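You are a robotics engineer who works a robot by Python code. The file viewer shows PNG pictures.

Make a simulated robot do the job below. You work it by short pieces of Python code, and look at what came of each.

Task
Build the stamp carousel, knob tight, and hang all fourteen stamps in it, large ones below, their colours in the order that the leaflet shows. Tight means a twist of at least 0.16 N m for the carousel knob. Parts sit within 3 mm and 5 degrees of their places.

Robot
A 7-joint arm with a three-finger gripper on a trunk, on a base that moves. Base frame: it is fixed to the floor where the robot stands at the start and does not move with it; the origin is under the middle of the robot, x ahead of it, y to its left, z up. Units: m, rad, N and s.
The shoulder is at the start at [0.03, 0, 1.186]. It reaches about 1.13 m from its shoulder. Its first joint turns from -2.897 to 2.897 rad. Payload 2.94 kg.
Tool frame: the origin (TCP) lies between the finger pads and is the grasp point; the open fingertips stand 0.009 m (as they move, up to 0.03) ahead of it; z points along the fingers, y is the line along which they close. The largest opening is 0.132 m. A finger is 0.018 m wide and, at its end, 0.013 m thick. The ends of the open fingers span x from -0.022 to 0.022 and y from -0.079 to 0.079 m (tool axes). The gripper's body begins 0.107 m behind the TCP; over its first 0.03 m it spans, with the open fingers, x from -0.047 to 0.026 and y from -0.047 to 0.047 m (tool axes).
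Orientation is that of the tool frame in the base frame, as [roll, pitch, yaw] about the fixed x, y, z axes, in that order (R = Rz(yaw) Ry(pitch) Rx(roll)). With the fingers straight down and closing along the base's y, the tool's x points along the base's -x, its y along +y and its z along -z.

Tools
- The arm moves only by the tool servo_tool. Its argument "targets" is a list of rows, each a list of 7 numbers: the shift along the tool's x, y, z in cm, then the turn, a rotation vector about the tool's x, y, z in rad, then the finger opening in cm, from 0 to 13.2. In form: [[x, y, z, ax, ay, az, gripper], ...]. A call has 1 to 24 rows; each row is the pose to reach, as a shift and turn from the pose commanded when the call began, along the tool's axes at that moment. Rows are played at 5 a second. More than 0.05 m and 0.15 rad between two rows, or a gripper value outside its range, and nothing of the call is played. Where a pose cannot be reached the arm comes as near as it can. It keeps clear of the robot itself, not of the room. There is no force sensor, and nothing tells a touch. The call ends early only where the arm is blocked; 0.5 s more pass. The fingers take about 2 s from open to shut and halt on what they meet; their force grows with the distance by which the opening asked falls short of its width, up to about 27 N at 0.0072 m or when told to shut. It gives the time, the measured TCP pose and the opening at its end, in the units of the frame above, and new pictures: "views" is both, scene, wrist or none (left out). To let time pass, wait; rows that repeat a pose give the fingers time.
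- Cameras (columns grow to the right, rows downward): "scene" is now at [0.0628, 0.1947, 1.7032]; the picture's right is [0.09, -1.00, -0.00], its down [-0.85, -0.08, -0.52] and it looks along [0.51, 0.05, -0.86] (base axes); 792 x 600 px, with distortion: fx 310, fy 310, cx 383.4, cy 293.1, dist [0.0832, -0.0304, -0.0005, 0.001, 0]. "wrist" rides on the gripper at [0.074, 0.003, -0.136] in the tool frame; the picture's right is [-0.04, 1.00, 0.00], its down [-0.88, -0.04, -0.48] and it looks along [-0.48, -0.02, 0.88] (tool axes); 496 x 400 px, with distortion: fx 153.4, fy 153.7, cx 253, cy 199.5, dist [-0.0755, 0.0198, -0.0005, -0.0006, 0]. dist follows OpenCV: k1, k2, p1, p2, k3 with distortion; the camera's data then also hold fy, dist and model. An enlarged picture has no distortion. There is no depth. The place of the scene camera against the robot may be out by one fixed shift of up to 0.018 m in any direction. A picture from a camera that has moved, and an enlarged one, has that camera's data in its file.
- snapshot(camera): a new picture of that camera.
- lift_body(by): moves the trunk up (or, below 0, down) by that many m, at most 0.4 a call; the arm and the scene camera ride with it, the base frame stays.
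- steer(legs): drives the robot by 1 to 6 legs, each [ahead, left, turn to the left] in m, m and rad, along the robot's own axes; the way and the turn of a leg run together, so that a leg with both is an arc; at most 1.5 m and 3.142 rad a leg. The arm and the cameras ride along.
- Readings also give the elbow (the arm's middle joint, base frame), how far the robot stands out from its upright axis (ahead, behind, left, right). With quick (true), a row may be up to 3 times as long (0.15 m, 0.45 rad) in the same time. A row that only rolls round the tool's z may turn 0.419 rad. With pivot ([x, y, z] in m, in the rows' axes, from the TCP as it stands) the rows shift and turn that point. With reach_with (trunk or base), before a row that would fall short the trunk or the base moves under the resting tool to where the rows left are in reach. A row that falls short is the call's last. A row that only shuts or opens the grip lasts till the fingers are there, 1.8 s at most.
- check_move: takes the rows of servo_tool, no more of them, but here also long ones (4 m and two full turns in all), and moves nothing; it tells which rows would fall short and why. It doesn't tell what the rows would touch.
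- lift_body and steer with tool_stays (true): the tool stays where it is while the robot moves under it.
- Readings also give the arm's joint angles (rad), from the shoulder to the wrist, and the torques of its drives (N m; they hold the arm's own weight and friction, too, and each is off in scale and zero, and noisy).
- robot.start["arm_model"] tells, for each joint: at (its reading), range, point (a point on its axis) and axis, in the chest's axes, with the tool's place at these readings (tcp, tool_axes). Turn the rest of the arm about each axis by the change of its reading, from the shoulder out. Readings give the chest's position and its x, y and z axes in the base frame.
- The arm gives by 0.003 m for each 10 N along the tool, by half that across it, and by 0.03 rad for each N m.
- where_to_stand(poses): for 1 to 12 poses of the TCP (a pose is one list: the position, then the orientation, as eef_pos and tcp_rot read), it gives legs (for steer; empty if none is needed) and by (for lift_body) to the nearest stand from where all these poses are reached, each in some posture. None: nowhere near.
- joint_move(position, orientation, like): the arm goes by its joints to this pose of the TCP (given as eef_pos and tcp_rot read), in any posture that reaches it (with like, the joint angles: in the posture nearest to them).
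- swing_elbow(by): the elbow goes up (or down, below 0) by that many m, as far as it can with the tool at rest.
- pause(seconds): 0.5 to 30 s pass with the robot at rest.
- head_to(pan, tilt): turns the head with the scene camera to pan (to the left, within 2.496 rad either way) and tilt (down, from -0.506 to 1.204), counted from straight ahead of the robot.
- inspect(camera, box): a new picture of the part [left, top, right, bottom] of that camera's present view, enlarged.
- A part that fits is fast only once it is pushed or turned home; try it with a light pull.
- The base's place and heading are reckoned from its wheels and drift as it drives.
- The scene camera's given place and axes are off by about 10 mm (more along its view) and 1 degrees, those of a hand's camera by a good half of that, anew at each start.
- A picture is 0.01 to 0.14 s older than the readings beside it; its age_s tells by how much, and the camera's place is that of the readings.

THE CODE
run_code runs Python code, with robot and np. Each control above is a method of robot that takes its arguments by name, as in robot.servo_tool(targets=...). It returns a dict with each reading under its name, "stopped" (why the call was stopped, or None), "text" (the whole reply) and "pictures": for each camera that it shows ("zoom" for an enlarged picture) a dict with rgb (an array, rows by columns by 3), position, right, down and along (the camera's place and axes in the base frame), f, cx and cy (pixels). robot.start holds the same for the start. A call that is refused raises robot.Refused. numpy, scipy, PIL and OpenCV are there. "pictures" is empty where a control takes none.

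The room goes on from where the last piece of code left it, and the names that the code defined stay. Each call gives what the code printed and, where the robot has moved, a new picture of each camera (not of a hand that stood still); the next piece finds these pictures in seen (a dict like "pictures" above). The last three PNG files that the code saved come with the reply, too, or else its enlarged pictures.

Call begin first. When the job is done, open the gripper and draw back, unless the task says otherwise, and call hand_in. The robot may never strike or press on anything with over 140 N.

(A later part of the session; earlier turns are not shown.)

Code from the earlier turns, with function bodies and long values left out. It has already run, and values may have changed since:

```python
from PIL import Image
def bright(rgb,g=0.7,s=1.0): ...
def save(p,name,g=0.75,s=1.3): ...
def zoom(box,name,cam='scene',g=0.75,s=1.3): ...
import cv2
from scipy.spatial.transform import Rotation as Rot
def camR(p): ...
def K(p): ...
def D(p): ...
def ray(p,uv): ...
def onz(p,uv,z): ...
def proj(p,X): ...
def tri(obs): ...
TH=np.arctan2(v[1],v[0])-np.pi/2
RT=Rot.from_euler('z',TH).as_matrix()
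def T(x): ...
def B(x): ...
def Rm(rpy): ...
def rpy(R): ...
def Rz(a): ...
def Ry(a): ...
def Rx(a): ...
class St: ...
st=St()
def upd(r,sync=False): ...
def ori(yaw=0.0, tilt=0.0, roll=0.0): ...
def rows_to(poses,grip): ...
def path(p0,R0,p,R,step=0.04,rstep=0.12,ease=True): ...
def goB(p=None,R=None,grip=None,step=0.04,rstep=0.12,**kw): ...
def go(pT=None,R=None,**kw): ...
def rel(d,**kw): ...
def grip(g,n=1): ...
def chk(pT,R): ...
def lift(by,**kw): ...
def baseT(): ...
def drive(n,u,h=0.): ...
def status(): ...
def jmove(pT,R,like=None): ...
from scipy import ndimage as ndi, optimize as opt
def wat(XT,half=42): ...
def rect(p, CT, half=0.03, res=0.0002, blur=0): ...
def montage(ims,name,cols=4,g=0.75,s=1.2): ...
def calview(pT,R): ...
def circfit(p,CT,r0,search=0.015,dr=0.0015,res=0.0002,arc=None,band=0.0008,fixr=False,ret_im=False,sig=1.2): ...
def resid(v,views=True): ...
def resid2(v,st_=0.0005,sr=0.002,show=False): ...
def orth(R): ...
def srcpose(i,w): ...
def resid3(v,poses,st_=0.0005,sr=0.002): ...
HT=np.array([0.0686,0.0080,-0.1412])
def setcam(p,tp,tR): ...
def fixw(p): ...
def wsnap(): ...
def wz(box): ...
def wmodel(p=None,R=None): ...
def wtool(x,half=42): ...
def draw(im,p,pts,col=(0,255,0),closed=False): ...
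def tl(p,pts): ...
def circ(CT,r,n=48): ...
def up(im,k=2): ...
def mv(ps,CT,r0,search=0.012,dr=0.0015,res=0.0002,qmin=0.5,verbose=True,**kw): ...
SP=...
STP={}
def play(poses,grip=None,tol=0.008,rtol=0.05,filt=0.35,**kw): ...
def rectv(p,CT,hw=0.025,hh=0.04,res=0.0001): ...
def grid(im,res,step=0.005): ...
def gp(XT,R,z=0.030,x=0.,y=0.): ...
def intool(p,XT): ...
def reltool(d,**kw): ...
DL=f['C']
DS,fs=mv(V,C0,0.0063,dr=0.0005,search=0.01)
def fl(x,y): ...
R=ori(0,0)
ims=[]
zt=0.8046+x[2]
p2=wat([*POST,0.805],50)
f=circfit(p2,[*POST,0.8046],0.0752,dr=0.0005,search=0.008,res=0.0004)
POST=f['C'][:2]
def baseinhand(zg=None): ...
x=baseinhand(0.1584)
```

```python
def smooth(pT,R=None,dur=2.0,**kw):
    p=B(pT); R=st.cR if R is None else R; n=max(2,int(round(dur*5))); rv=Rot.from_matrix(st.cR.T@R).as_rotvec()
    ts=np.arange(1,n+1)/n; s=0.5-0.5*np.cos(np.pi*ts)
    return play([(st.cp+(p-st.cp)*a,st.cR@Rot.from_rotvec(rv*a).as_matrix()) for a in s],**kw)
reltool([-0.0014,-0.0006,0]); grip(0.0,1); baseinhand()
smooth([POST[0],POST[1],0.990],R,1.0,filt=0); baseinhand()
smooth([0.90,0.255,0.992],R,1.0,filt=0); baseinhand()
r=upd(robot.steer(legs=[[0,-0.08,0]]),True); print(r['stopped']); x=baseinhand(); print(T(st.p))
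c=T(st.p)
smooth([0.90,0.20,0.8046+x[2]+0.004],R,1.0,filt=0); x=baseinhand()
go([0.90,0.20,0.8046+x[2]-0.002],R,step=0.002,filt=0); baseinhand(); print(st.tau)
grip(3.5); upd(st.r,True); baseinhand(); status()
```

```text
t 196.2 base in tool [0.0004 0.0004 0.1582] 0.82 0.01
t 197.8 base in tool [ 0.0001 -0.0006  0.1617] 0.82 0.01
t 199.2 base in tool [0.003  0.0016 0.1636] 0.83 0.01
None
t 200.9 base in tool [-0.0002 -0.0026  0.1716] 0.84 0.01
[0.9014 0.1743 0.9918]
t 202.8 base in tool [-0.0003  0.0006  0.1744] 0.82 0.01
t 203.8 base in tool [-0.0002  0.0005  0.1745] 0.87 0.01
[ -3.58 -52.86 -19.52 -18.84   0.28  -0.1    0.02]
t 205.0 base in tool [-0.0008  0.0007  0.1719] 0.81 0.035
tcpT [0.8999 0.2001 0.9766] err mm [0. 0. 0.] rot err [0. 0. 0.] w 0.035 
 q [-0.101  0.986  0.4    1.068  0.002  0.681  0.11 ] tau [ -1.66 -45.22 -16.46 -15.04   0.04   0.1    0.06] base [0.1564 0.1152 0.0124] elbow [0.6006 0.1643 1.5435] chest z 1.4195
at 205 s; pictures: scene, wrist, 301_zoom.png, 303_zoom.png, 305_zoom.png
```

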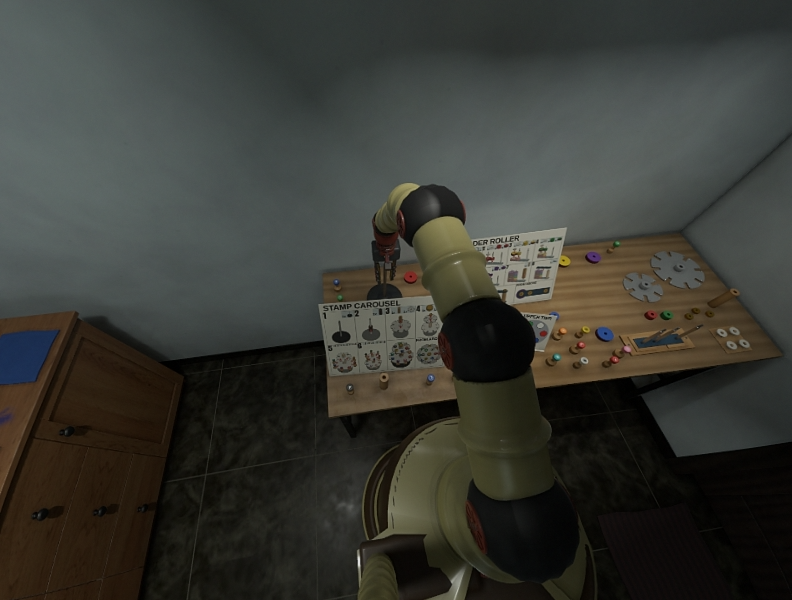

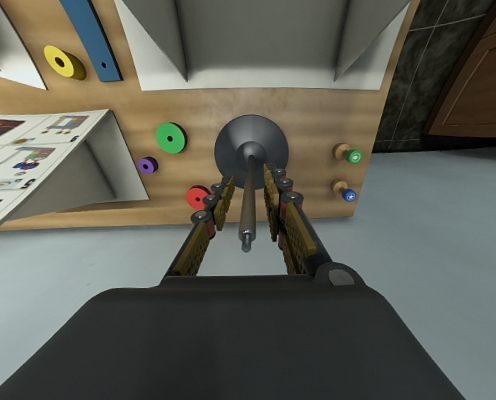

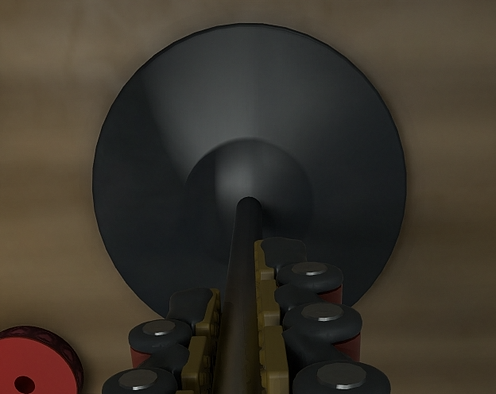

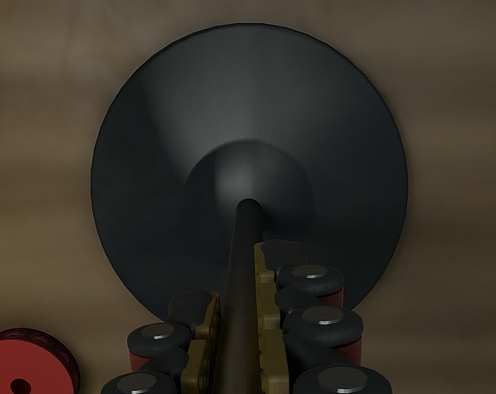

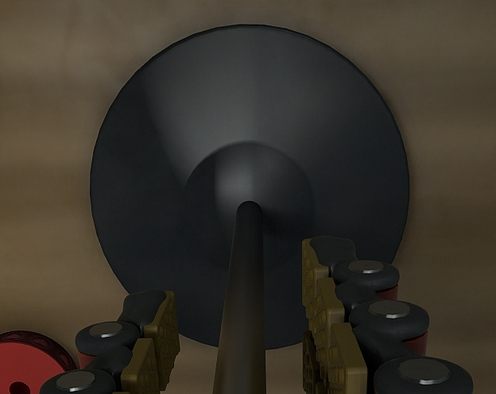

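```python
x=baseinhand(); reltool([x[0],x[1],0]); grip(0.0,1); x=baseinhand()
c=T(st.cp)
smooth(c+[0,0,0.014],R,0.8,filt=0)
smooth([0.921,0.238,c[2]+0.014],R,1.2,filt=0); x=baseinhand()
go([0.921,0.238,0.8046+x[2]-0.002],R,step=0.003,filt=0); baseinhand(); print(st.tau)
grip(4.5); upd(st.r,True); x=baseinhand(); status()
go([0.921,0.238,1.03],R,step=0.02); go([0.921,0.238,1.12],R,step=0.03); 
def findbase(g,search=0.012):
    p2=wat([*g,0.805],50); f=circfit(p2,[*g,0.8046],0.0752,dr=0.0005,search=search,res=0.0004); print('base',f['C'],round(f['r'],5),round(f['q'],2)); return f['C'][:2]
POST=findbase([0.921,0.238])
w=wsnap(); Image.fromarray(bright(rect(w,[0.90,0.2,0.80],0.3,0.001))).save('a.png')
```

```text
t 205.0 base in tool [-0.0007  0.0007  0.1719] 0.81 0.035
t 206.8 base in tool [-0.0006  0.001   0.1711] 0.82 0.0099
t 209.8 base in tool [-0.0011  0.0003  0.1749] 0.86 0.0099
t 211.4 base in tool [-0.0001  0.0012  0.1757] 0.82 0.0099
[ -2.23 -55.5  -20.83 -21.03   0.09  -0.48   0.04]
t 212.8 base in tool [0.0002 0.0011 0.1727] 0.85 0.0446
tcpT [0.9201 0.2384 0.9771] err mm [0. 0. 0.] rot err [0. 0. 0.] w 0.0446 
 q [-0.152  1.054  0.354  0.983 -0.005  0.744  0.166] tau [ -1.54 -46.97 -16.99 -15.38   0.06   0.07   0.  ] base [0.1564 0.1152 0.0124] elbow [0.603  0.1874 1.526 ] chest z 1.4192
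base [0.9198 0.2398 0.8046] 0.0751 0.98
at 216 s; pictures: scene, wrist, a.png
```

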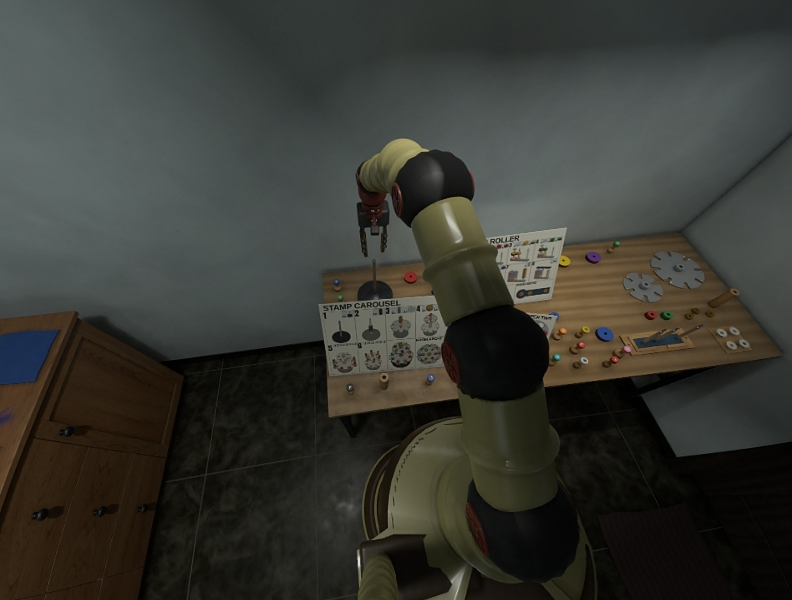

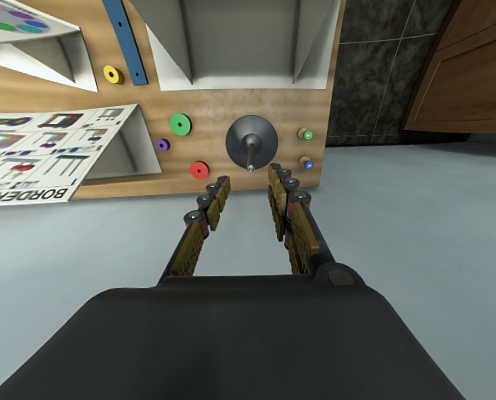

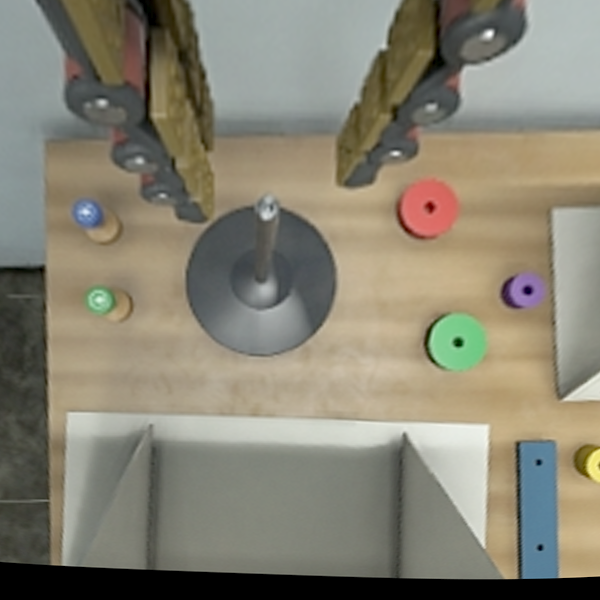

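```python
OFF=np.zeros(3)
def T(x): return RT.T@np.array(x,float)-OFF
def B(x): return RT@(np.array(x,float)+OFF)
def Tv(d): return RT.T@np.array(d,float)
def Bv(d): return RT@np.array(d,float)
def rel(d,**kw): return goB(st.cp+Bv(d),**kw)
def gp(XT,R,z=0.030,x=0.,y=0.): return np.array(XT,float)-Tv(R@np.array([x,y,z]))
def status():
    print('tcpT',T(st.p),'err mm',np.round(1000*Tv(st.p-st.cp),1),'rot',Rot.from_matrix(st.R@st.cR.T).as_rotvec(),'w',st.w,'\n q',st.q,'tau',st.tau,'base',baseT(),'elbow',T(st.r['elbow']),'chest z',st.r['chest position'][2])
def rect(p,CT,half=0.03,res=0.0002,blur=0):
    n=int(round(2*half/res)); g=(np.arange(n)-(n-1)/2)*res
    N,U=np.meshgrid(CT[0]-g,CT[1]-g,indexing='ij')
    X=(np.stack([N,U,np.full_like(N,CT[2])],-1).reshape(-1,3)+OFF)@RT.T
    c=(X-p['position'])@camR(p); x=c[:,0]/c[:,2]; y=c[:,1]/c[:,2]
    k=D(p); r2=x*x+y*y; f=1+k[0]*r2+k[1]*r2**2+k[4]*r2**3
    xd=x*f+2*k[2]*x*y+k[3]*(r2+2*x*x); yd=y*f+k[2]*(r2+2*y*y)+2*k[3]*x*y
    mx=(xd*p['f']+p['cx']).reshape(n,n).astype(np.float32); my=(yd*p.get('fy',p['f'])+p['cy']).reshape(n,n).astype(np.float32)
    return cv2.remap(np.ascontiguousarray(p['rgb']).astype(np.uint8),mx,my,cv2.INTER_CUBIC)
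def fwheel(g,r0,search=0.02):
    f=circfit(wat(g),g,r0,search=search,dr=0.0003,res=0.0003); return f
def fstamp(g,search=0.015,p=None):
    return circfit(wat(g) if p is None else p,[g[0],g[1],0.8597],0.00725,dr=0.0002,search=search,res=0.00015,band=0.0004,ret_im=True)
LM={}
go([0.90,0.10,1.15],R,grip=13.2)
for k,g,r0 in [('rw',[0.993,0.07,0.816],0.0277),('gw',[0.858,0.042,0.816],0.0277),('pr',[0.909,-0.025,0.8193],0.0164),('yr',[0.735,-0.10,0.8193],0.0164)]:
    f=fwheel(g,r0); print(k,f['C'],f['r'],f['q']); LM[k]=(f['C'],r0)
w1=wsnap()
go([0.60,0.15,1.18],R); go([0.50,0.28,1.12],R); status()
w2=wsnap(); F1={'ls':wat([0.53,0.26,0.905]),'black':wat([0.52,0.375,0.86]),'blueS':wat([0.51,0.095,0.86]),'knob':wat([0.52,-0.005,0.82])}
montage([up(w1['rgb']),up(w2['rgb'])],'a.png',2,1,1)
montage([rect(F1['ls'],[0.53,0.26,0.905],0.04),rect(F1['black'],[0.52,0.375,0.86],0.04),rect(F1['blueS'],[0.51,0.095,0.86],0.04),rect(F1['knob'],[0.52,-0.005,0.82],0.04)],'b.png')
```

```text
rw [0.9895 0.0778 0.816 ] 0.027695376356587236 1.0
gw [0.8587 0.0503 0.816 ] 0.027594381608538356 1.0
pr [ 0.9086 -0.0151  0.8193] 0.01649441610267866 1.0
yr [ 0.7402 -0.0885  0.8193] 0.01644795049848579 1.0
tcpT [0.4984 0.2805 1.12  ] err mm [-1.   0.3  0. ] rot [-0.0027 -0.0026 -0.0007] w 0.1316 
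 q [-0.468  0.026  0.74   2.096 -0.01   0.278  0.49 ] tau [ -0.76 -20.08 -11.64  -8.06   0.    -0.07   0.07] base [0.1564 0.1152 0.0124] elbow [0.3565 0.207  1.7764] chest z 1.4179
at 222 s; pictures: scene, wrist, a.png, b.png
```

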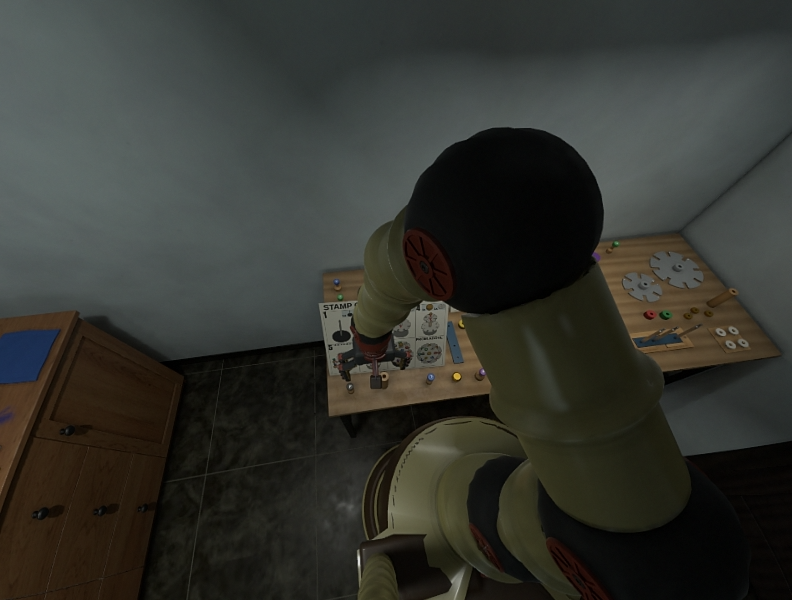

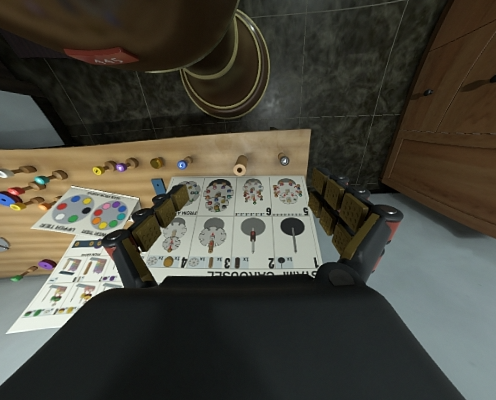

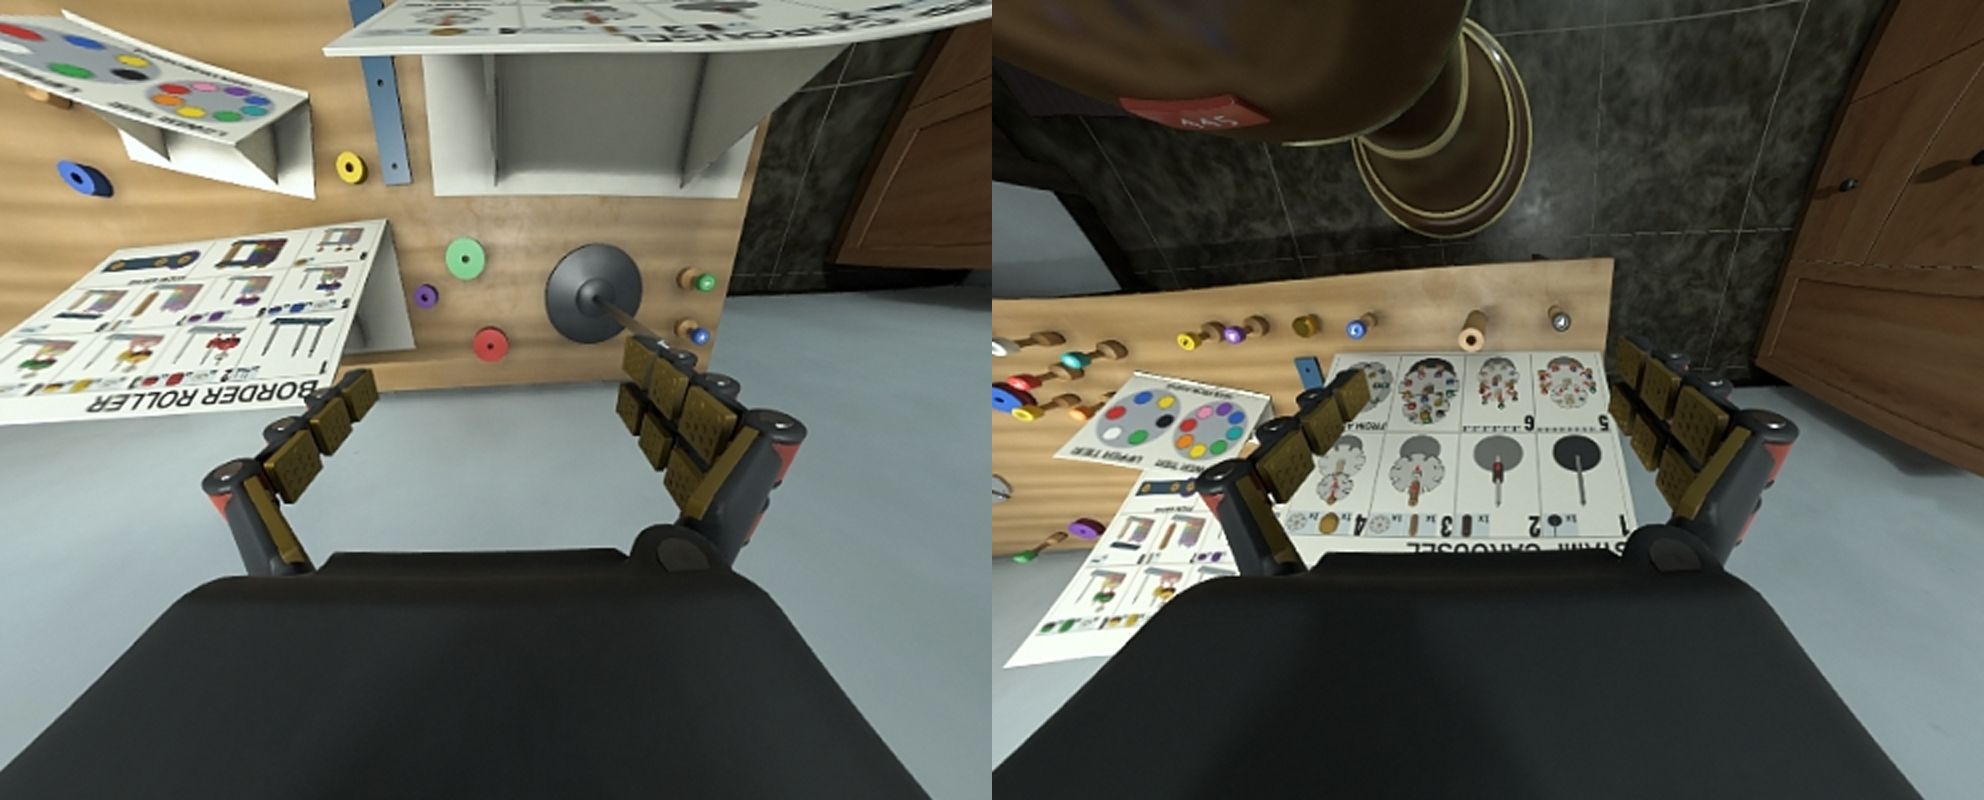

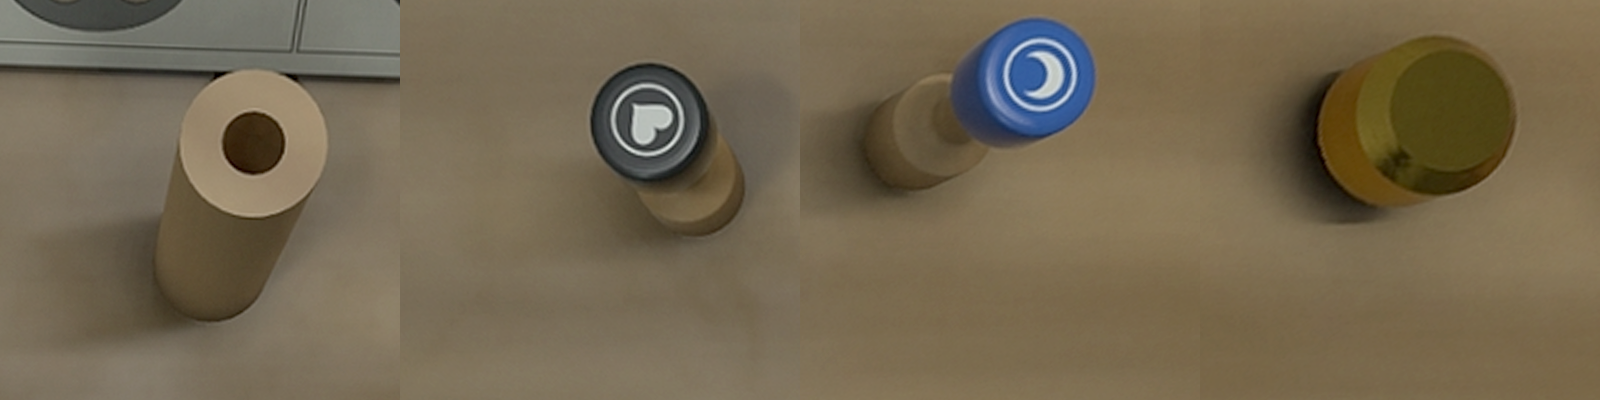

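```python
G={'ls':[0.541,0.249,0.905],'black':[0.536,0.365,0.86],'blueS':[0.535,0.087,0.86],'knob':[0.537,-0.015,0.82],'purple':[0.53,-0.10,0.86],'yellowL':[0.535,-0.17,0.86]}
go([0.52,0.12,1.10],R); F2={k:wat(G[k]) for k in G}
LA=wat([0.63,0.07,0.875]); LB=wat([0.63,0.18,0.875]); LC=wat([0.68,0.33,0.95],55)
go([0.55,-0.08,1.08],R); F3={k:wat(G[k]) for k in G if k!='black'}; w3=wsnap()
LS,fs=mv([F1['ls'],F2['ls'],F3['ls']],G['ls'],0.0063,dr=0.0005,search=0.012); c,fs=mv([F1['ls'],F2['ls'],F3['ls']],LS,0.015,dr=0.0005,search=0.003)
KB,fs=mv([F1['knob'],F2['knob'],F3['knob']],[0.537,-0.012,0.822],0.012,dr=0.0006,search=0.01); ims=[f['im'] for f in fs]
for k,p in [('black',F1['black']),('blueS',F2['blueS']),('purple',F3['purple']),('yellowL',F3['yellowL'])]:
    f=fstamp(G[k],0.02,p); STP[k]=f['C']; print(k,f['C'],f['r'],f['q'])
montage([up(x['rgb'][::-1,::-1]) for x in (LA,LB)],'a.png',2,0.9,1.1)
montage(ims+[grid(rectv(F1['knob'],[KB[0],KB[1],0.815],0.025,0.03,0.000125),0.000125)],'b.png')
```

```text
C [0.5437 0.2487 0.8992] r 6.37 res [0.5  0.15 0.5 ] q [1.0, 1.0, 1.0] rs [np.float64(6.35), np.float64(6.36), np.float64(6.39)]
C [0.5437 0.2487 0.8991] r 14.99 res [0.5  0.14 0.5 ] q [1.0, 1.0, 1.0] rs [np.float64(15.0), np.float64(14.97), np.float64(14.99)]
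C [ 0.537  -0.0115  0.8249] r 12.06 res [0.44 0.28 0.43] q [0.85, 1.0, 1.0] rs [np.float64(11.99), np.float64(12.09), np.float64(12.09)]
black [0.5361 0.3656 0.8597] 0.007305562694804047 1.0
blueS [0.5355 0.0871 0.8597] 0.007238658116299657 1.0
purple [ 0.5337 -0.096   0.8597] 0.007251208763549112 1.0
yellowL [ 0.539  -0.1713  0.8597] 0.007177190364466232 1.0
at 227 s; pictures: scene, wrist, a.png, b.png
```

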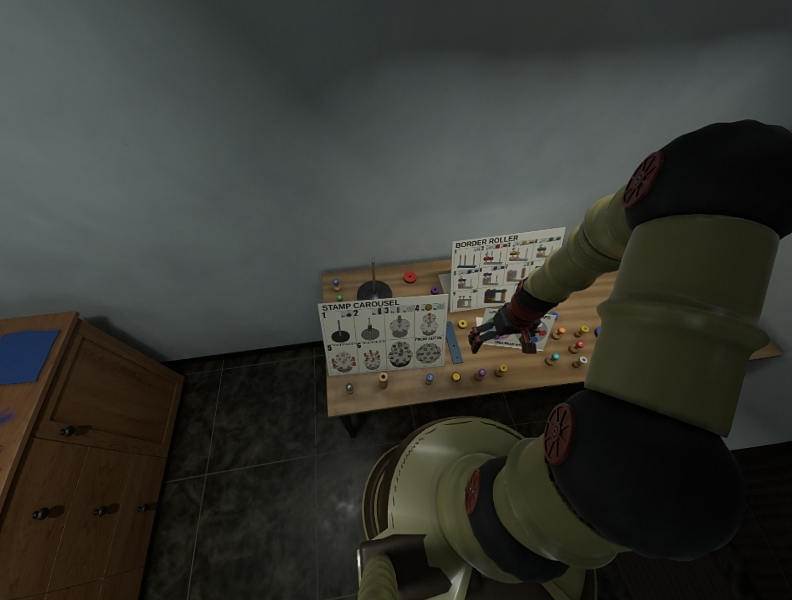

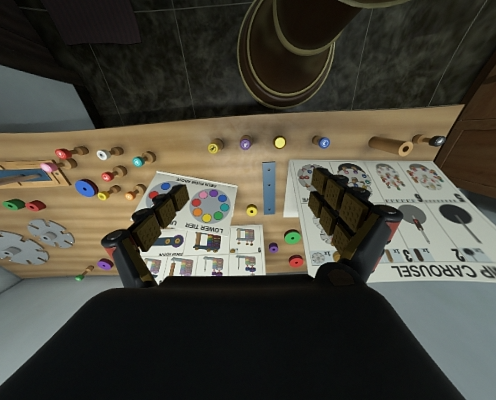

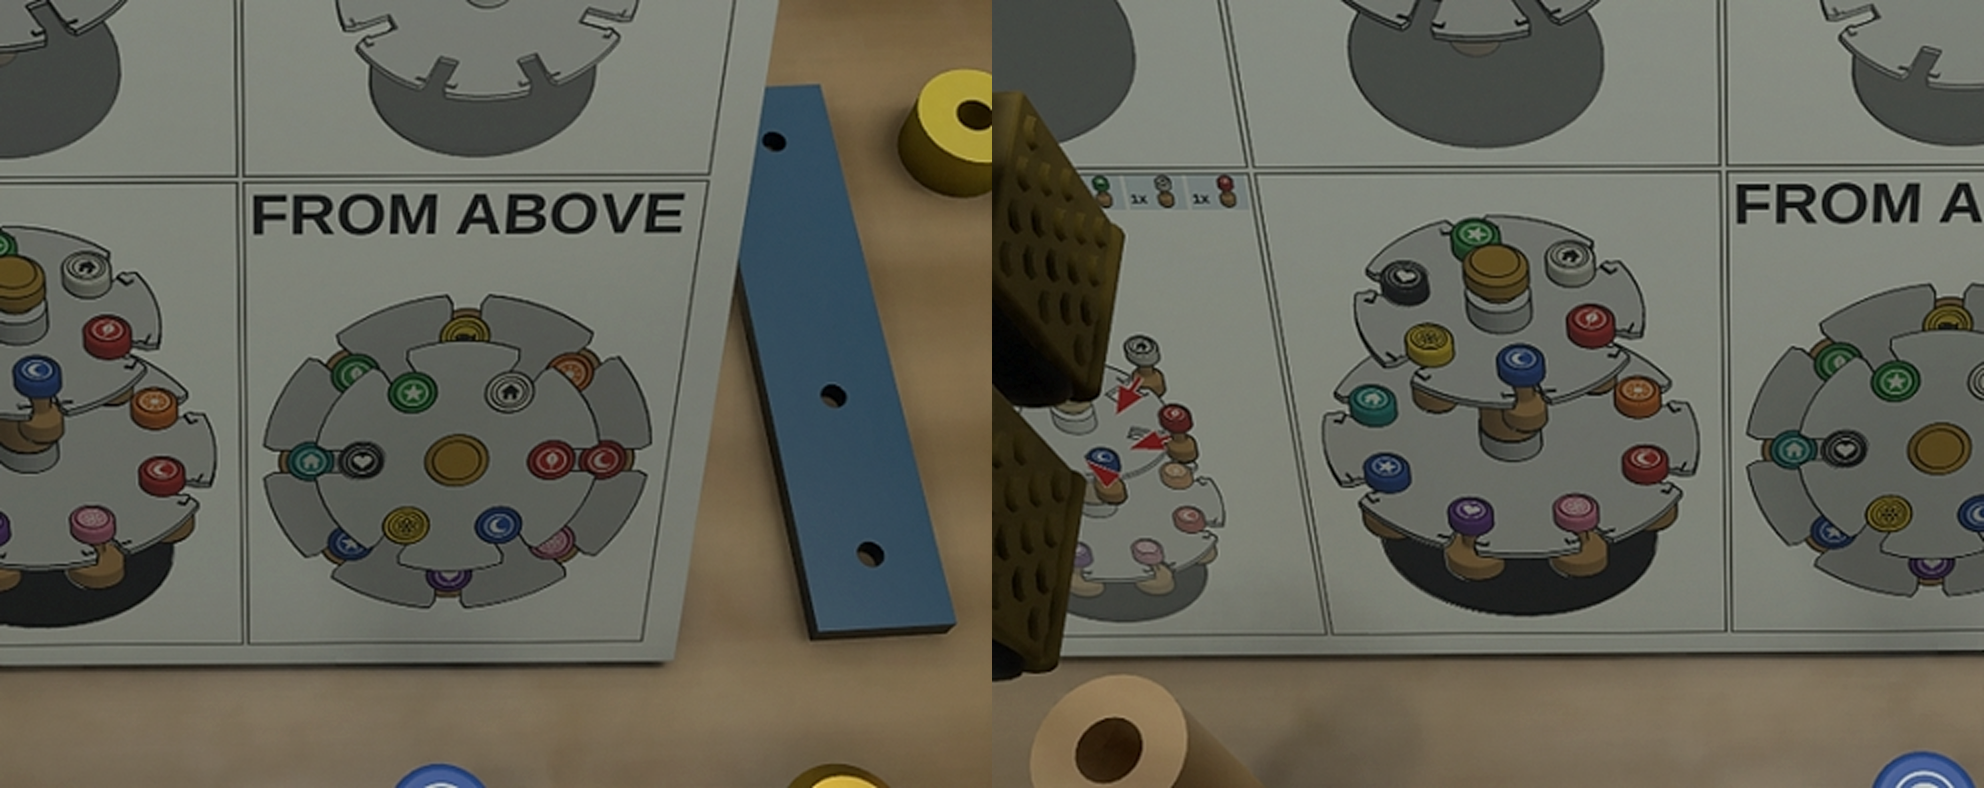

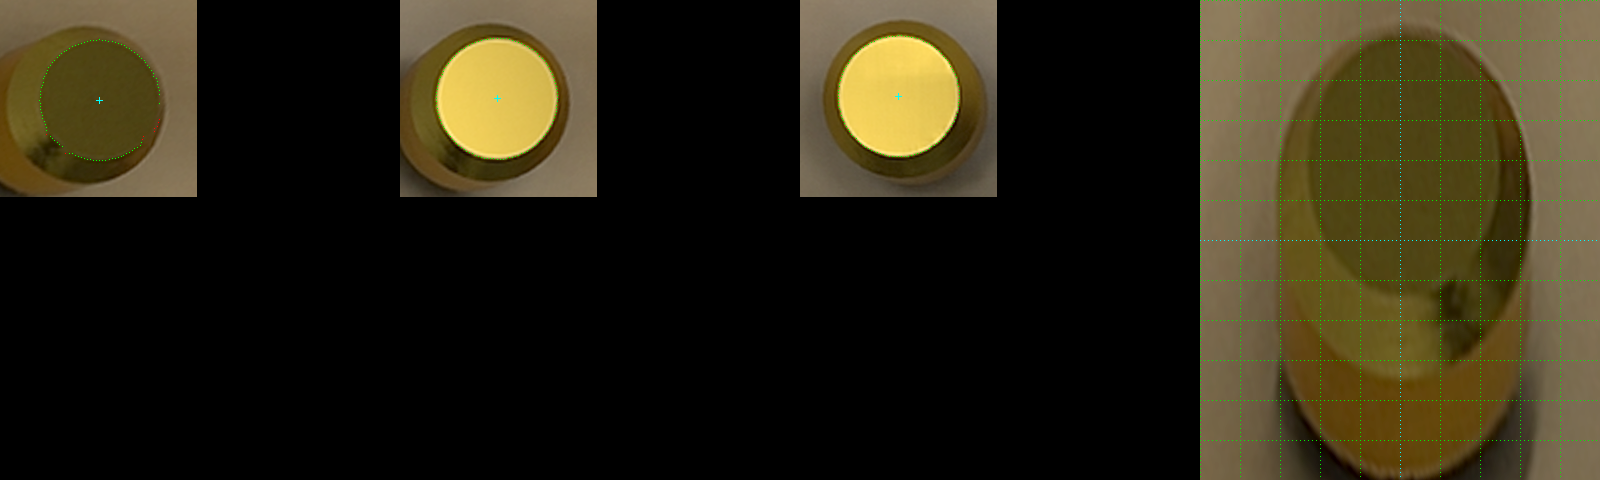

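```python
def rigid(A,Bm):
    A=np.array(A)[:,:2];Bm=np.array(Bm)[:,:2]; a=A.mean(0);b=Bm.mean(0); H=(A-a).T@(Bm-b); th=np.arctan2(H[0,1]-H[1,0],H[0,0]+H[1,1]); Rr=Rz(th)[:2,:2]; t=b-Rr@a
    return th,t,np.linalg.norm(A@Rr.T+t-Bm,axis=1)
go([0.62,-0.45,1.10],R)
old={'br':[0.7292,-0.4413,0.8192],'bw':[0.6367,-0.5953,0.816],'rr':[0.6931,-0.8067,0.8193],'gr':[0.6858,-0.8647,0.8196],'yw':[0.9879,-0.5896,0.816],'pw':[0.9922,-0.7271,0.816]}
A_=[];B_=[]
for k,g in old.items():
    f=fwheel(g,0.0277 if k[1]=='w' else 0.0164,0.03); print(k,f['C']-g,round(f['q'],2))
    if f['q']>0.8: A_.append(g);B_.append(f['C'])
for k in SP:
    f=fstamp(STP[k],0.025); print(k,f['C']-STP[k],round(f['q'],2))
    if f['q']>0.9 and k!='orange': A_.append(STP[k]);B_.append(f['C'])
th,tt,e=rigid(A_,B_); print(th,tt,e*1000)
print('leaflet top corners',T(tri([(w1,(325/2,54/2)),(w3,(308,282))])[0]))
```

```text
br [ 0.0063 -0.0116  0.    ] 1.0
bw [ 0.0058 -0.0112  0.    ] 1.0
rr [ 0.0061 -0.0106  0.    ] 0.96
gr [ 0.0059 -0.0103  0.    ] 0.97
yw [ 0.0056 -0.0115  0.    ] 0.98
pw [ 0.0055 -0.0115  0.    ] 0.97
orange [ 0.005  -0.0111  0.0022] 1.0
yellowS [ 0.0061 -0.0109  0.0001] 1.0
redL [ 0.0062 -0.0109  0.    ] 1.0
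pink [ 0.0063 -0.0106 -0.0001] 1.0
redS [ 0.0064 -0.0106 -0.    ] 1.0
white [ 0.0063 -0.0109  0.0002] 1.0
teal [ 0.0063 -0.0117  0.0002] 1.0
-0.0012110180104652963 [ 0.0068 -0.0102] [0.5391 0.2919 0.5227 0.7429 0.4251 0.3941 0.1468 0.0451 0.4091 0.3399 0.1012 0.7748]
leaflet top corners [0.7356 0.0128 1.0601]
at 230 s; pictures: scene, wrist, 366_zoom.png, 367_zoom.png, 368_zoom.png
```

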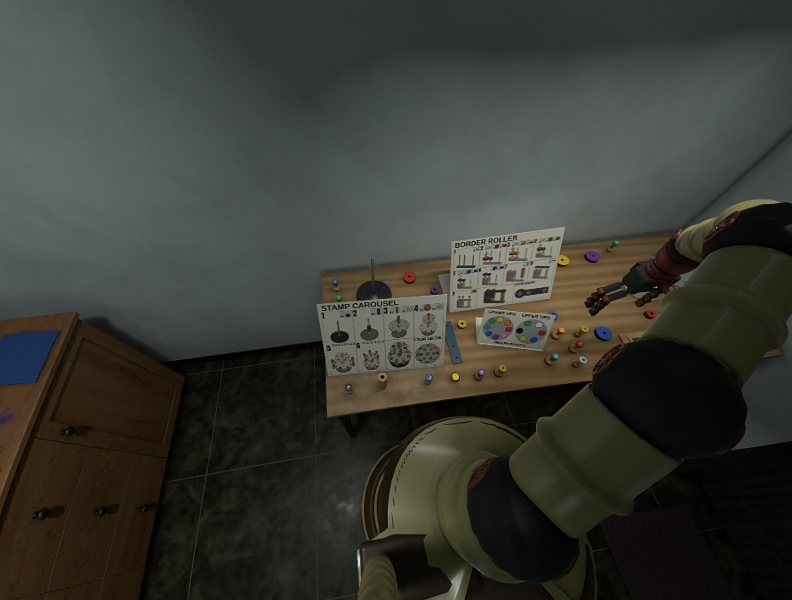

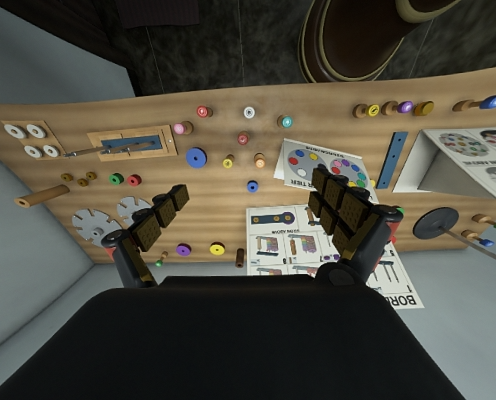

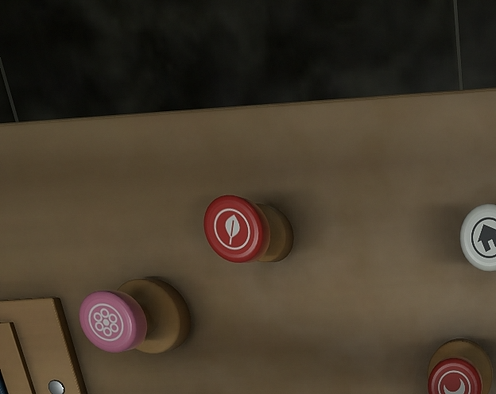

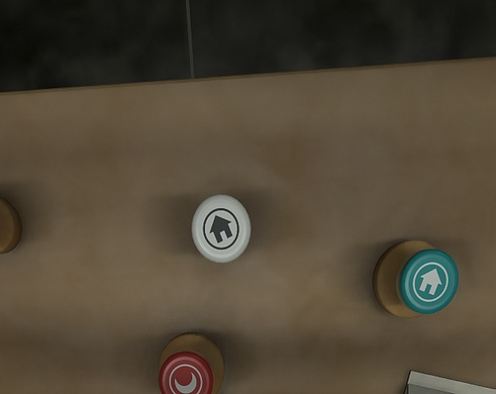

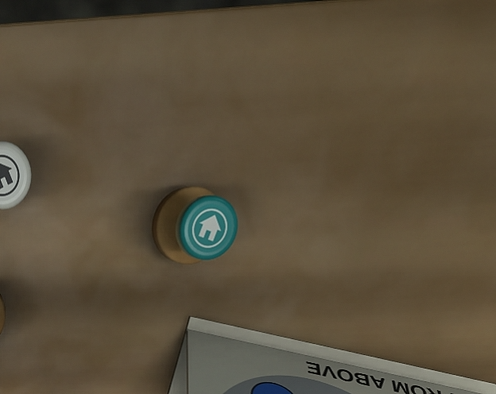

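```python
def mapf(X,d=(0,0)):
    X=np.array(X,float); X[:2]=Rz(th)[:2,:2]@(X[:2]-np.array(d))+tt; return X
for k,g in old.items(): LM[k]=(mapf(g),0.0277 if k[1]=='w' else 0.0164)
for k in SP: STP[k]=mapf(STP[k]); STP[k][2]=0.8597
STP['orange'][0]-=0.001
d2=(0.003,0.0013)
STP['greenS']=mapf(STP['greenS'],d2); STP['greenS'][2]=0.8597; DS=mapf(DS,d2); DL=mapf(DL,d2); DSM=mapf([0.8239,-0.8538,0.8243])
def tiny(): Image.fromarray(np.zeros((8,8,3),np.uint8)).save('a.png')
def reloc(search=0.03):
    global OFF,RT,TH
    m=wmodel(); A_=[];B_=[]
    for k,(g,r0) in LM.items():
        c=(B(g)-m['position'])@camR(m)
        if c[2]<0.1 or np.linalg.norm(c)>0.68: continue
        u,v=proj(m,B(g))[0]
        if 40<u<456 and 30<v<265:
            f=fwheel(g,r0,search)
            if f['q']>0.85: A_.append(g);B_.append(f['C'])
    if len(A_)<2: print('reloc: too few',len(A_)); return
    a,t_,e=rigid(A_,B_)
    if np.ptp(np.array(A_)[:,:2],axis=0).max()<0.2: a=0.; t_=(np.array(B_)-np.array(A_)).mean(0)[:2]
    print('reloc n=%d dth %.4f shift'%(len(A_),a),(np.array(B_)-np.array(A_)).mean(0)[:2],'res',np.round(e*1000,1))
    if e.max()>0.003: print('BAD reloc'); return
    OFF=Rz(-a)@(OFF+np.array([t_[0],t_[1],0])); TH=TH+a; RT=Rz(TH)
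go([0.70,0.0,1.22],ori(0,0))
drive(0.16,-0.66,0)
go([0.80,-0.66,1.10],ori(0,0)); reloc(); status()
r=upd(robot.head_to(pan=0.0,tilt=1.05))
wa=wsnap()
Rg=ori(np.radians(65),np.radians(28))
go(gp(DS+[-0.03,-0.09,0.10],Rg,0.016),Rg); wb=wsnap(); status()
f=circfit(wat(DS),DS,0.0063,dr=0.0003,search=0.012); print(f['C'],DS,f['q'])
montage([up(wa['rgb']),up(wb['rgb'])],'a.png',2,1,1)
```

```text
reloc n=6 dth -0.0035 shift [-0.0026  0.0098] res [0.7 0.4 0.5 0.7 0.4 0.5]
tcpT [ 0.8027 -0.6687  1.0997] err mm [ 0.1  0.7 -0.2] rot [-0.0009  0.0013 -0.0023] w 0.1316 
 q [ 0.026  0.515  0.569  1.431  0.     0.623 -0.021] tau [ -1.74 -36.72 -15.84 -13.82   0.1    0.08   0.04] base [ 0.1626 -0.6574  0.0089] elbow [ 0.5211 -0.6604  1.6837] chest z 1.4192
tcpT [ 0.9869 -0.6062  0.9847] err mm [0.9 0.5 1.1] rot [-0.002   0.0005  0.0048] w 0.1316 
 q [ 0.093  1.021  0.567  0.77   0.714  0.735 -1.756] tau [ -1.66 -47.2  -16.75 -15.76   0.7    0.29   0.06] base [ 0.1627 -0.6574  0.0089] elbow [ 0.6062 -0.6917  1.4912] chest z 1.419
[ 1.0195 -0.51    0.869 ] [ 1.0186 -0.5101  0.869 ] 1.0
at 245 s; pictures: scene, wrist, a.png
```

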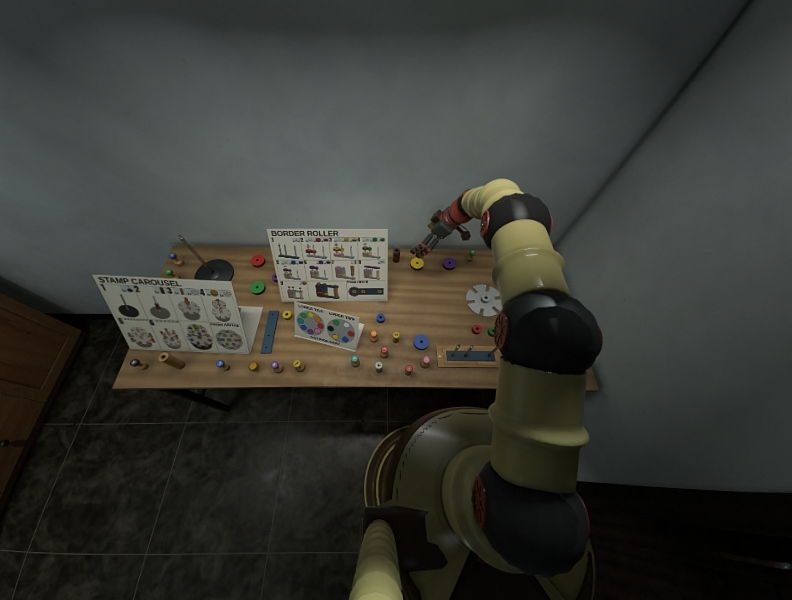

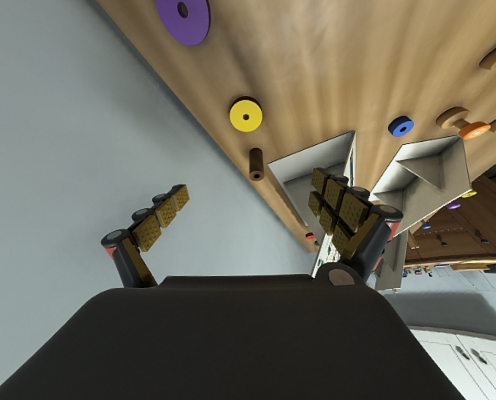

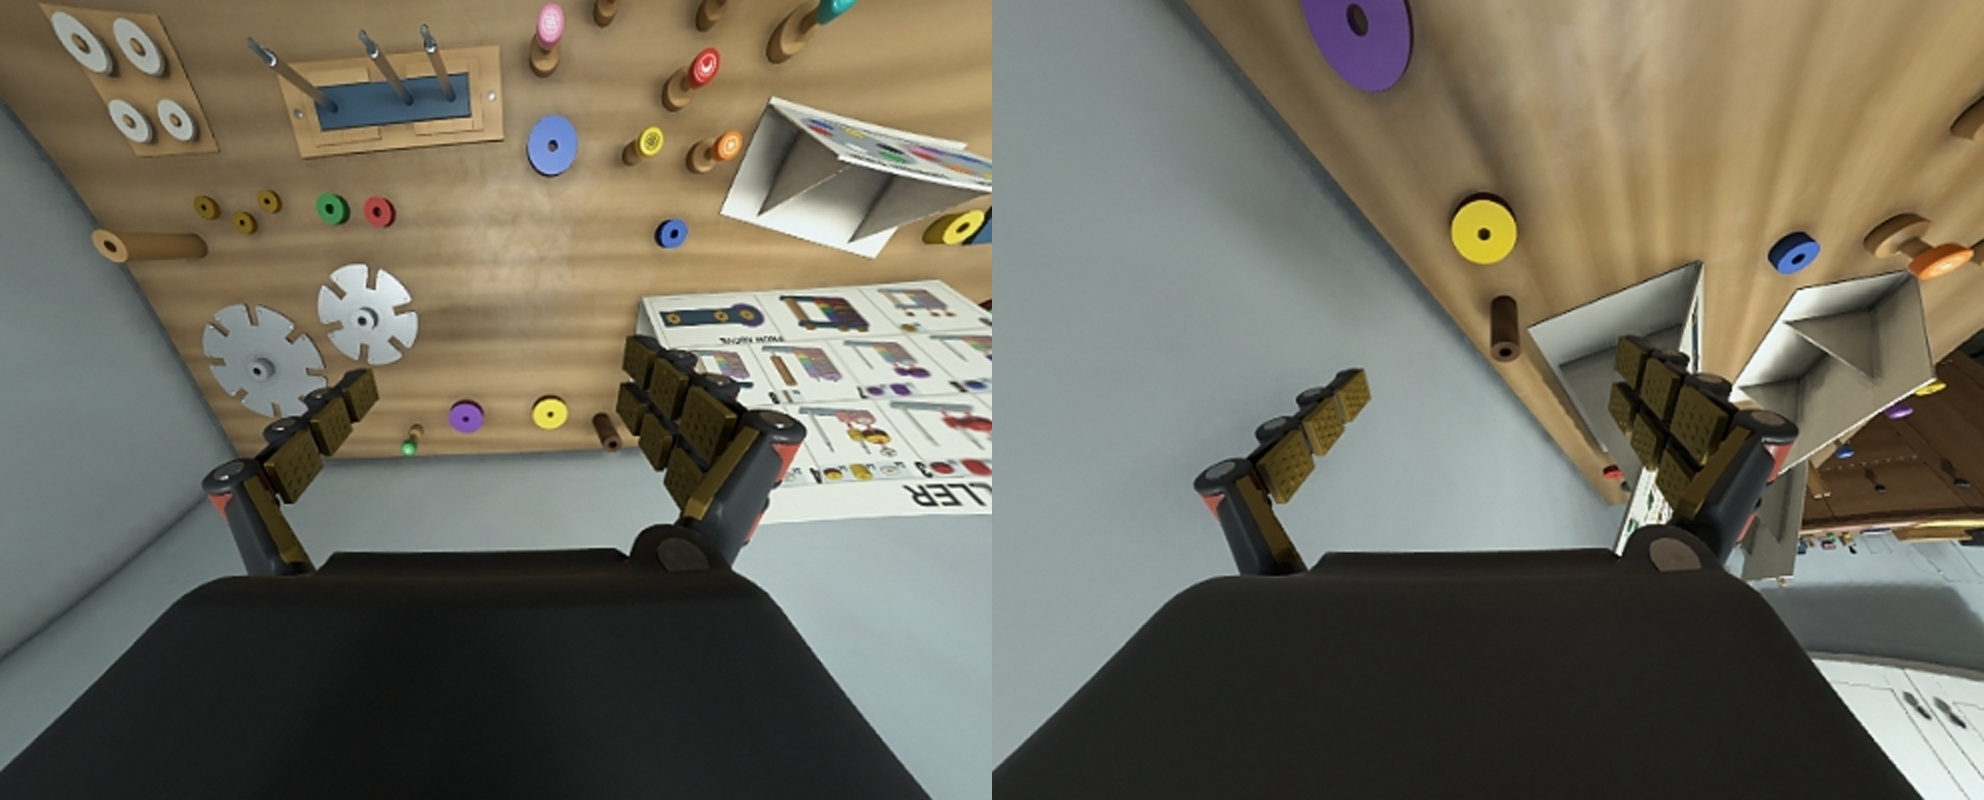

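```python
DS=f['C'].copy(); DS[2]=0.8695
Gp=DS-[0,0,0.014]
tgt=gp(Gp,Rg,0.016)
go(tgt-0.05*Tv(Rg[:,2]),Rg,grip=5.0,step=0.03)
go(tgt,Rg,step=0.015)
def centre(C,r0,Rg,zg,dz,n=2,tol=0.0006,**kw):
    # C: centre of a level circle; the grasp point lies dz below it at tool z=zg
    for i in range(n):
        p=wat(C); f=circfit(p,C,r0,**kw); C=f['C']; x=intool(p,C-[0,0,dz])-[0,0,zg]
        print(' centre',C,'r %.2f q %.2f'%(f['r']*1000,f['q']),'off mm',np.round(x*1000,1))
        if f['q']<0.5: raise RuntimeError('poor fit')
        if np.linalg.norm(x)<tol or i==n-1: break
        reltool(x,step=0.005)
    return C,p
C,p=centre(DS,0.015,Rg,0.016,0.014,n=3,dr=0.0003,search=0.005); status(); save(p,'a.png')
```

```text
centre [ 1.0195 -0.5103  0.8695] r 15.08 q 0.93 off mm [-0.4 -0.6 -0.2]
 centre [ 1.019  -0.5109  0.8695] r 15.00 q 0.93 off mm [-0.5  1.  -0.2]
 centre [ 1.0203 -0.51    0.8695] r 15.11 q 0.93 off mm [-0.5 -1.3  0.9]
tcpT [ 1.0168 -0.5174  0.8706] err mm [ 0.4 -0.6  0.4] rot [-0.0016 -0.0005 -0.0016] w 0.0499 
 q [-0.028  1.414  0.393  0.51   0.693  0.709 -1.607] tau [ -1.87 -49.45 -16.71 -16.87   0.7    0.13   0.06] base [ 0.1627 -0.6574  0.0089] elbow [ 0.6212 -0.6419  1.362 ] chest z 1.4179
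at 250 s; pictures: scene, wrist, a.png
```

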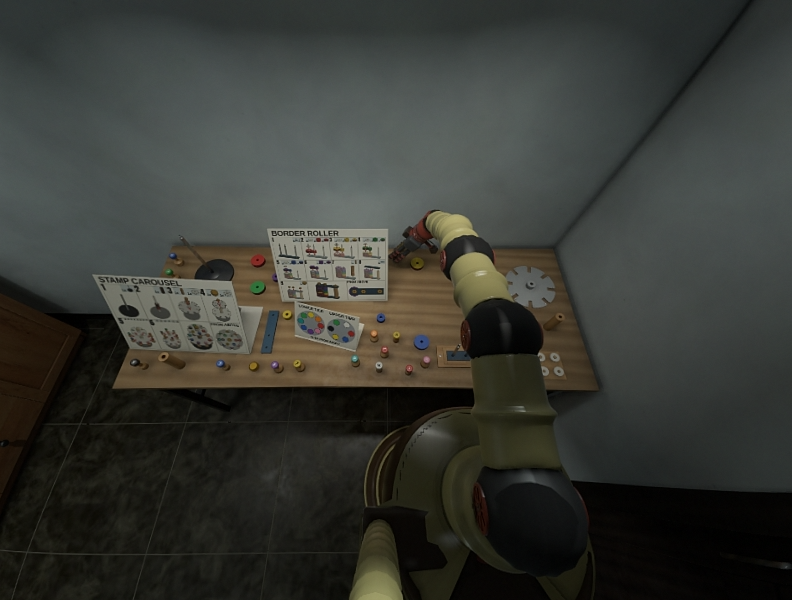

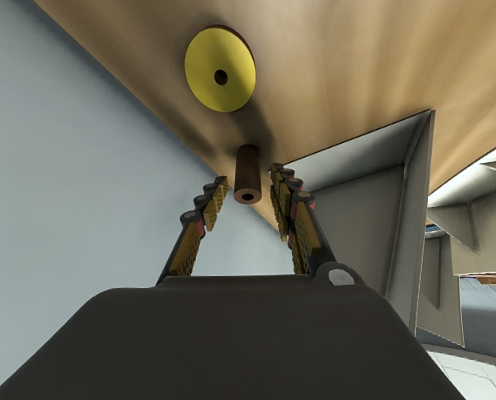

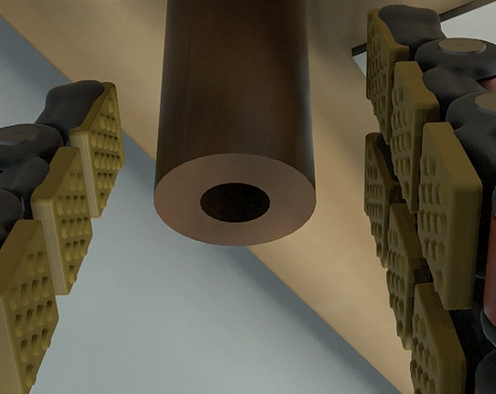

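```python
def prep(p,sig=1.0):
    if 'G' not in p:
        f=ndi.gaussian_filter(np.sqrt(np.asarray(p['rgb']).astype(np.float32)/255),(sig,sig,0)); gy,gx=np.gradient(f,axis=(0,1)); p['G']=((gx*gx).sum(2),(gy*gy).sum(2),(gx*gy).sum(2))
    return p['G']
def pj(p,X):
    c=(X-p['position'])@camR(p); return c[:,:2]/c[:,2:]*p['f']+[p['cx'],p['cy']]
def edgefit(ps,model,v0,prior,widths=(10,5,2.5,2),gmin=0.004,mask=None):
    # model(v,p)->(points,tangents) in the base frame; ps: enlarged (undistorted) pictures
    v0=np.array(v0,float); v=v0.copy(); prior=np.array(prior,float)
    for wd in widths:
        data=[]
        for p in ps:
            X,Tn=model(v,p); uv=pj(p,X); t=pj(p,X+1e-4*Tn)-uv; t/=np.linalg.norm(t,axis=1)[:,None]+1e-12; nr=np.c_[-t[:,1],t[:,0]]
            ts=np.arange(-wd,wd+.01,0.25); P=uv[:,None]+ts[None,:,None]*nr[:,None]
            Jxx,Jyy,Jxy=[ndi.map_coordinates(J,[P[...,1],P[...,0]],order=1) for J in prep(p)]
            gn=Jxx*nr[:,:1]**2+Jyy*nr[:,1:]**2+2*Jxy*nr[:,:1]*nr[:,1:]; g=np.sqrt(np.maximum(2*gn-Jxx-Jyy,0))
            gs=np.minimum(g,0.05+0.2*g)*np.exp(-0.5*(ts/(1.2*wd))**2); j=gs.argmax(1); gm=g[np.arange(len(j)),j]
            near=np.abs(ts[None]-ts[j][:,None])<=1.5; ww=np.maximum(g-0.7*gm[:,None],0)*near; te=(ww*ts).sum(1)/(ww.sum(1)+1e-12)
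            h,w_=p['rgb'].shape[:2]; ins=(uv[:,0]>3)&(uv[:,0]<w_-4)&(uv[:,1]>3)&(uv[:,1]<h-4)
            if mask is not None: ins&=mask(p,uv)
            ok=ins&(gm>gmin)&(j>0)&(j<len(ts)-1)
            data.append((p,ok,uv+te[:,None]*nr,nr,ins))
        def res(x): return np.concatenate([((pj(p,model(x,p)[0])-e)*nr).sum(1)[ok] for p,ok,e,nr,_ in data]+[0.5*(x-v0)/prior])
        v=opt.least_squares(res,v,loss='cauchy',f_scale=max(0.5,wd/5),x_scale=0.001).x
    ims=[];good=0;tot=0
    for p,ok,e,nr,ins in data:
        uv=pj(p,model(v,p)[0]); r=np.abs(((uv-e)*nr).sum(1)); im=bright(p['rgb']).copy(); good+=(ok&(r<1)).sum(); tot+=ins.sum()
        for a,o,rr,i in zip(uv,ok,r,ins):
            if i: cv2.circle(im,(int(round(a[0])),int(round(a[1]))),1 if o and rr<1 else 0,(0,255,0) if o and rr<1 else (255,0,0),-1)
        ims.append(im)
    return v,good/max(tot,1),ims
def frame(ax):
    ax=ax/np.linalg.norm(ax); e1=np.cross([0,1,0] if abs(ax[1])<0.9 else [1,0,0],ax); e1/=np.linalg.norm(e1); return e1,np.cross(ax,e1),ax
def ring(C,ax,r,cam,a0=-np.pi,a1=np.pi,n=40):
    d=cam-C; d=d-ax*(d@ax); d/=np.linalg.norm(d); e=np.cross(ax,d); a=np.linspace(a0,a1,n,endpoint=False)+(a1-a0)/n/2
    return C+r*(np.cos(a)[:,None]*d+np.sin(a)[:,None]*e),-np.sin(a)[:,None]*d+np.cos(a)[:,None]*e
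def sides(C,ax,r,cam,h0,h1,n=12):
    d=cam-C; d=d-ax*(d@ax); L=np.linalg.norm(d); d/=L; e=np.cross(ax,d); a=np.arccos(min(r/L,0.99)); hs=np.linspace(h0,h1,n)[:,None]
    return np.vstack([C+r*(np.cos(a)*d+s*np.sin(a)*e)+hs*ax for s in (1,-1)]),np.tile(ax,(2*n,1))
def cat(L): return np.vstack([l[0] for l in L]),np.vstack([l[1] for l in L])
def axis(v): a=Bv([v[3],v[4],1.]); return a/np.linalg.norm(a)
def sleeve_model(L):
    def m(v,p):
        C=B(v[:3]); ax=axis(v); c=p['position']
        return cat([ring(C,ax,0.015,c,n=50),ring(C,ax,0.0063,c,n=24),sides(C,ax,0.015,c,-L+0.002,-0.002,20),ring(C-L*ax,ax,0.015,c,-1.3,1.3,30)])
    return m
def sleeve_in_hand(L,top_tool,widths=(10,5,2.5,2)):
    C=T(st.p+st.R@top_tool); p=wat(C-[0,0,L*0.4],50); C=T(p['tp']+p['tR']@top_tool)
    v,q,ims=edgefit([p],sleeve_model(L),[*C,0,0],[.003,.003,.003,.05,.05],widths)
    top=intool(p,v[:3]); ax=p['tR'].T@axis(v); print('sleeve top',top,'axis',ax,'lean',v[3:],'q %.2f'%q); return top,ax,ims[0]
top=intool(p,C)
t0,a0,im0=sleeve_in_hand(0.07,top)
grip(0.0,1); print(st.w)
rel([0,0,0.012],step=0.006); rel([-0.02,-0.05,0.04],step=0.02)
t1,a1,im1=sleeve_in_hand(0.07,t0)
montage([im0,im1],'a.png',2,1,1)
```

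```text
sleeve top [-0.0065 -0.0012  0.0036] axis [-0.468  -0.0022 -0.8838] lean [0.0017 0.0011] q 0.90
0.0276
sleeve top [-0.0049 -0.0001  0.0027] axis [-0.4658  0.0028 -0.8849] lean [0.0004 0.0003] q 0.90
at 254 s; pictures: scene, wrist, a.png
```

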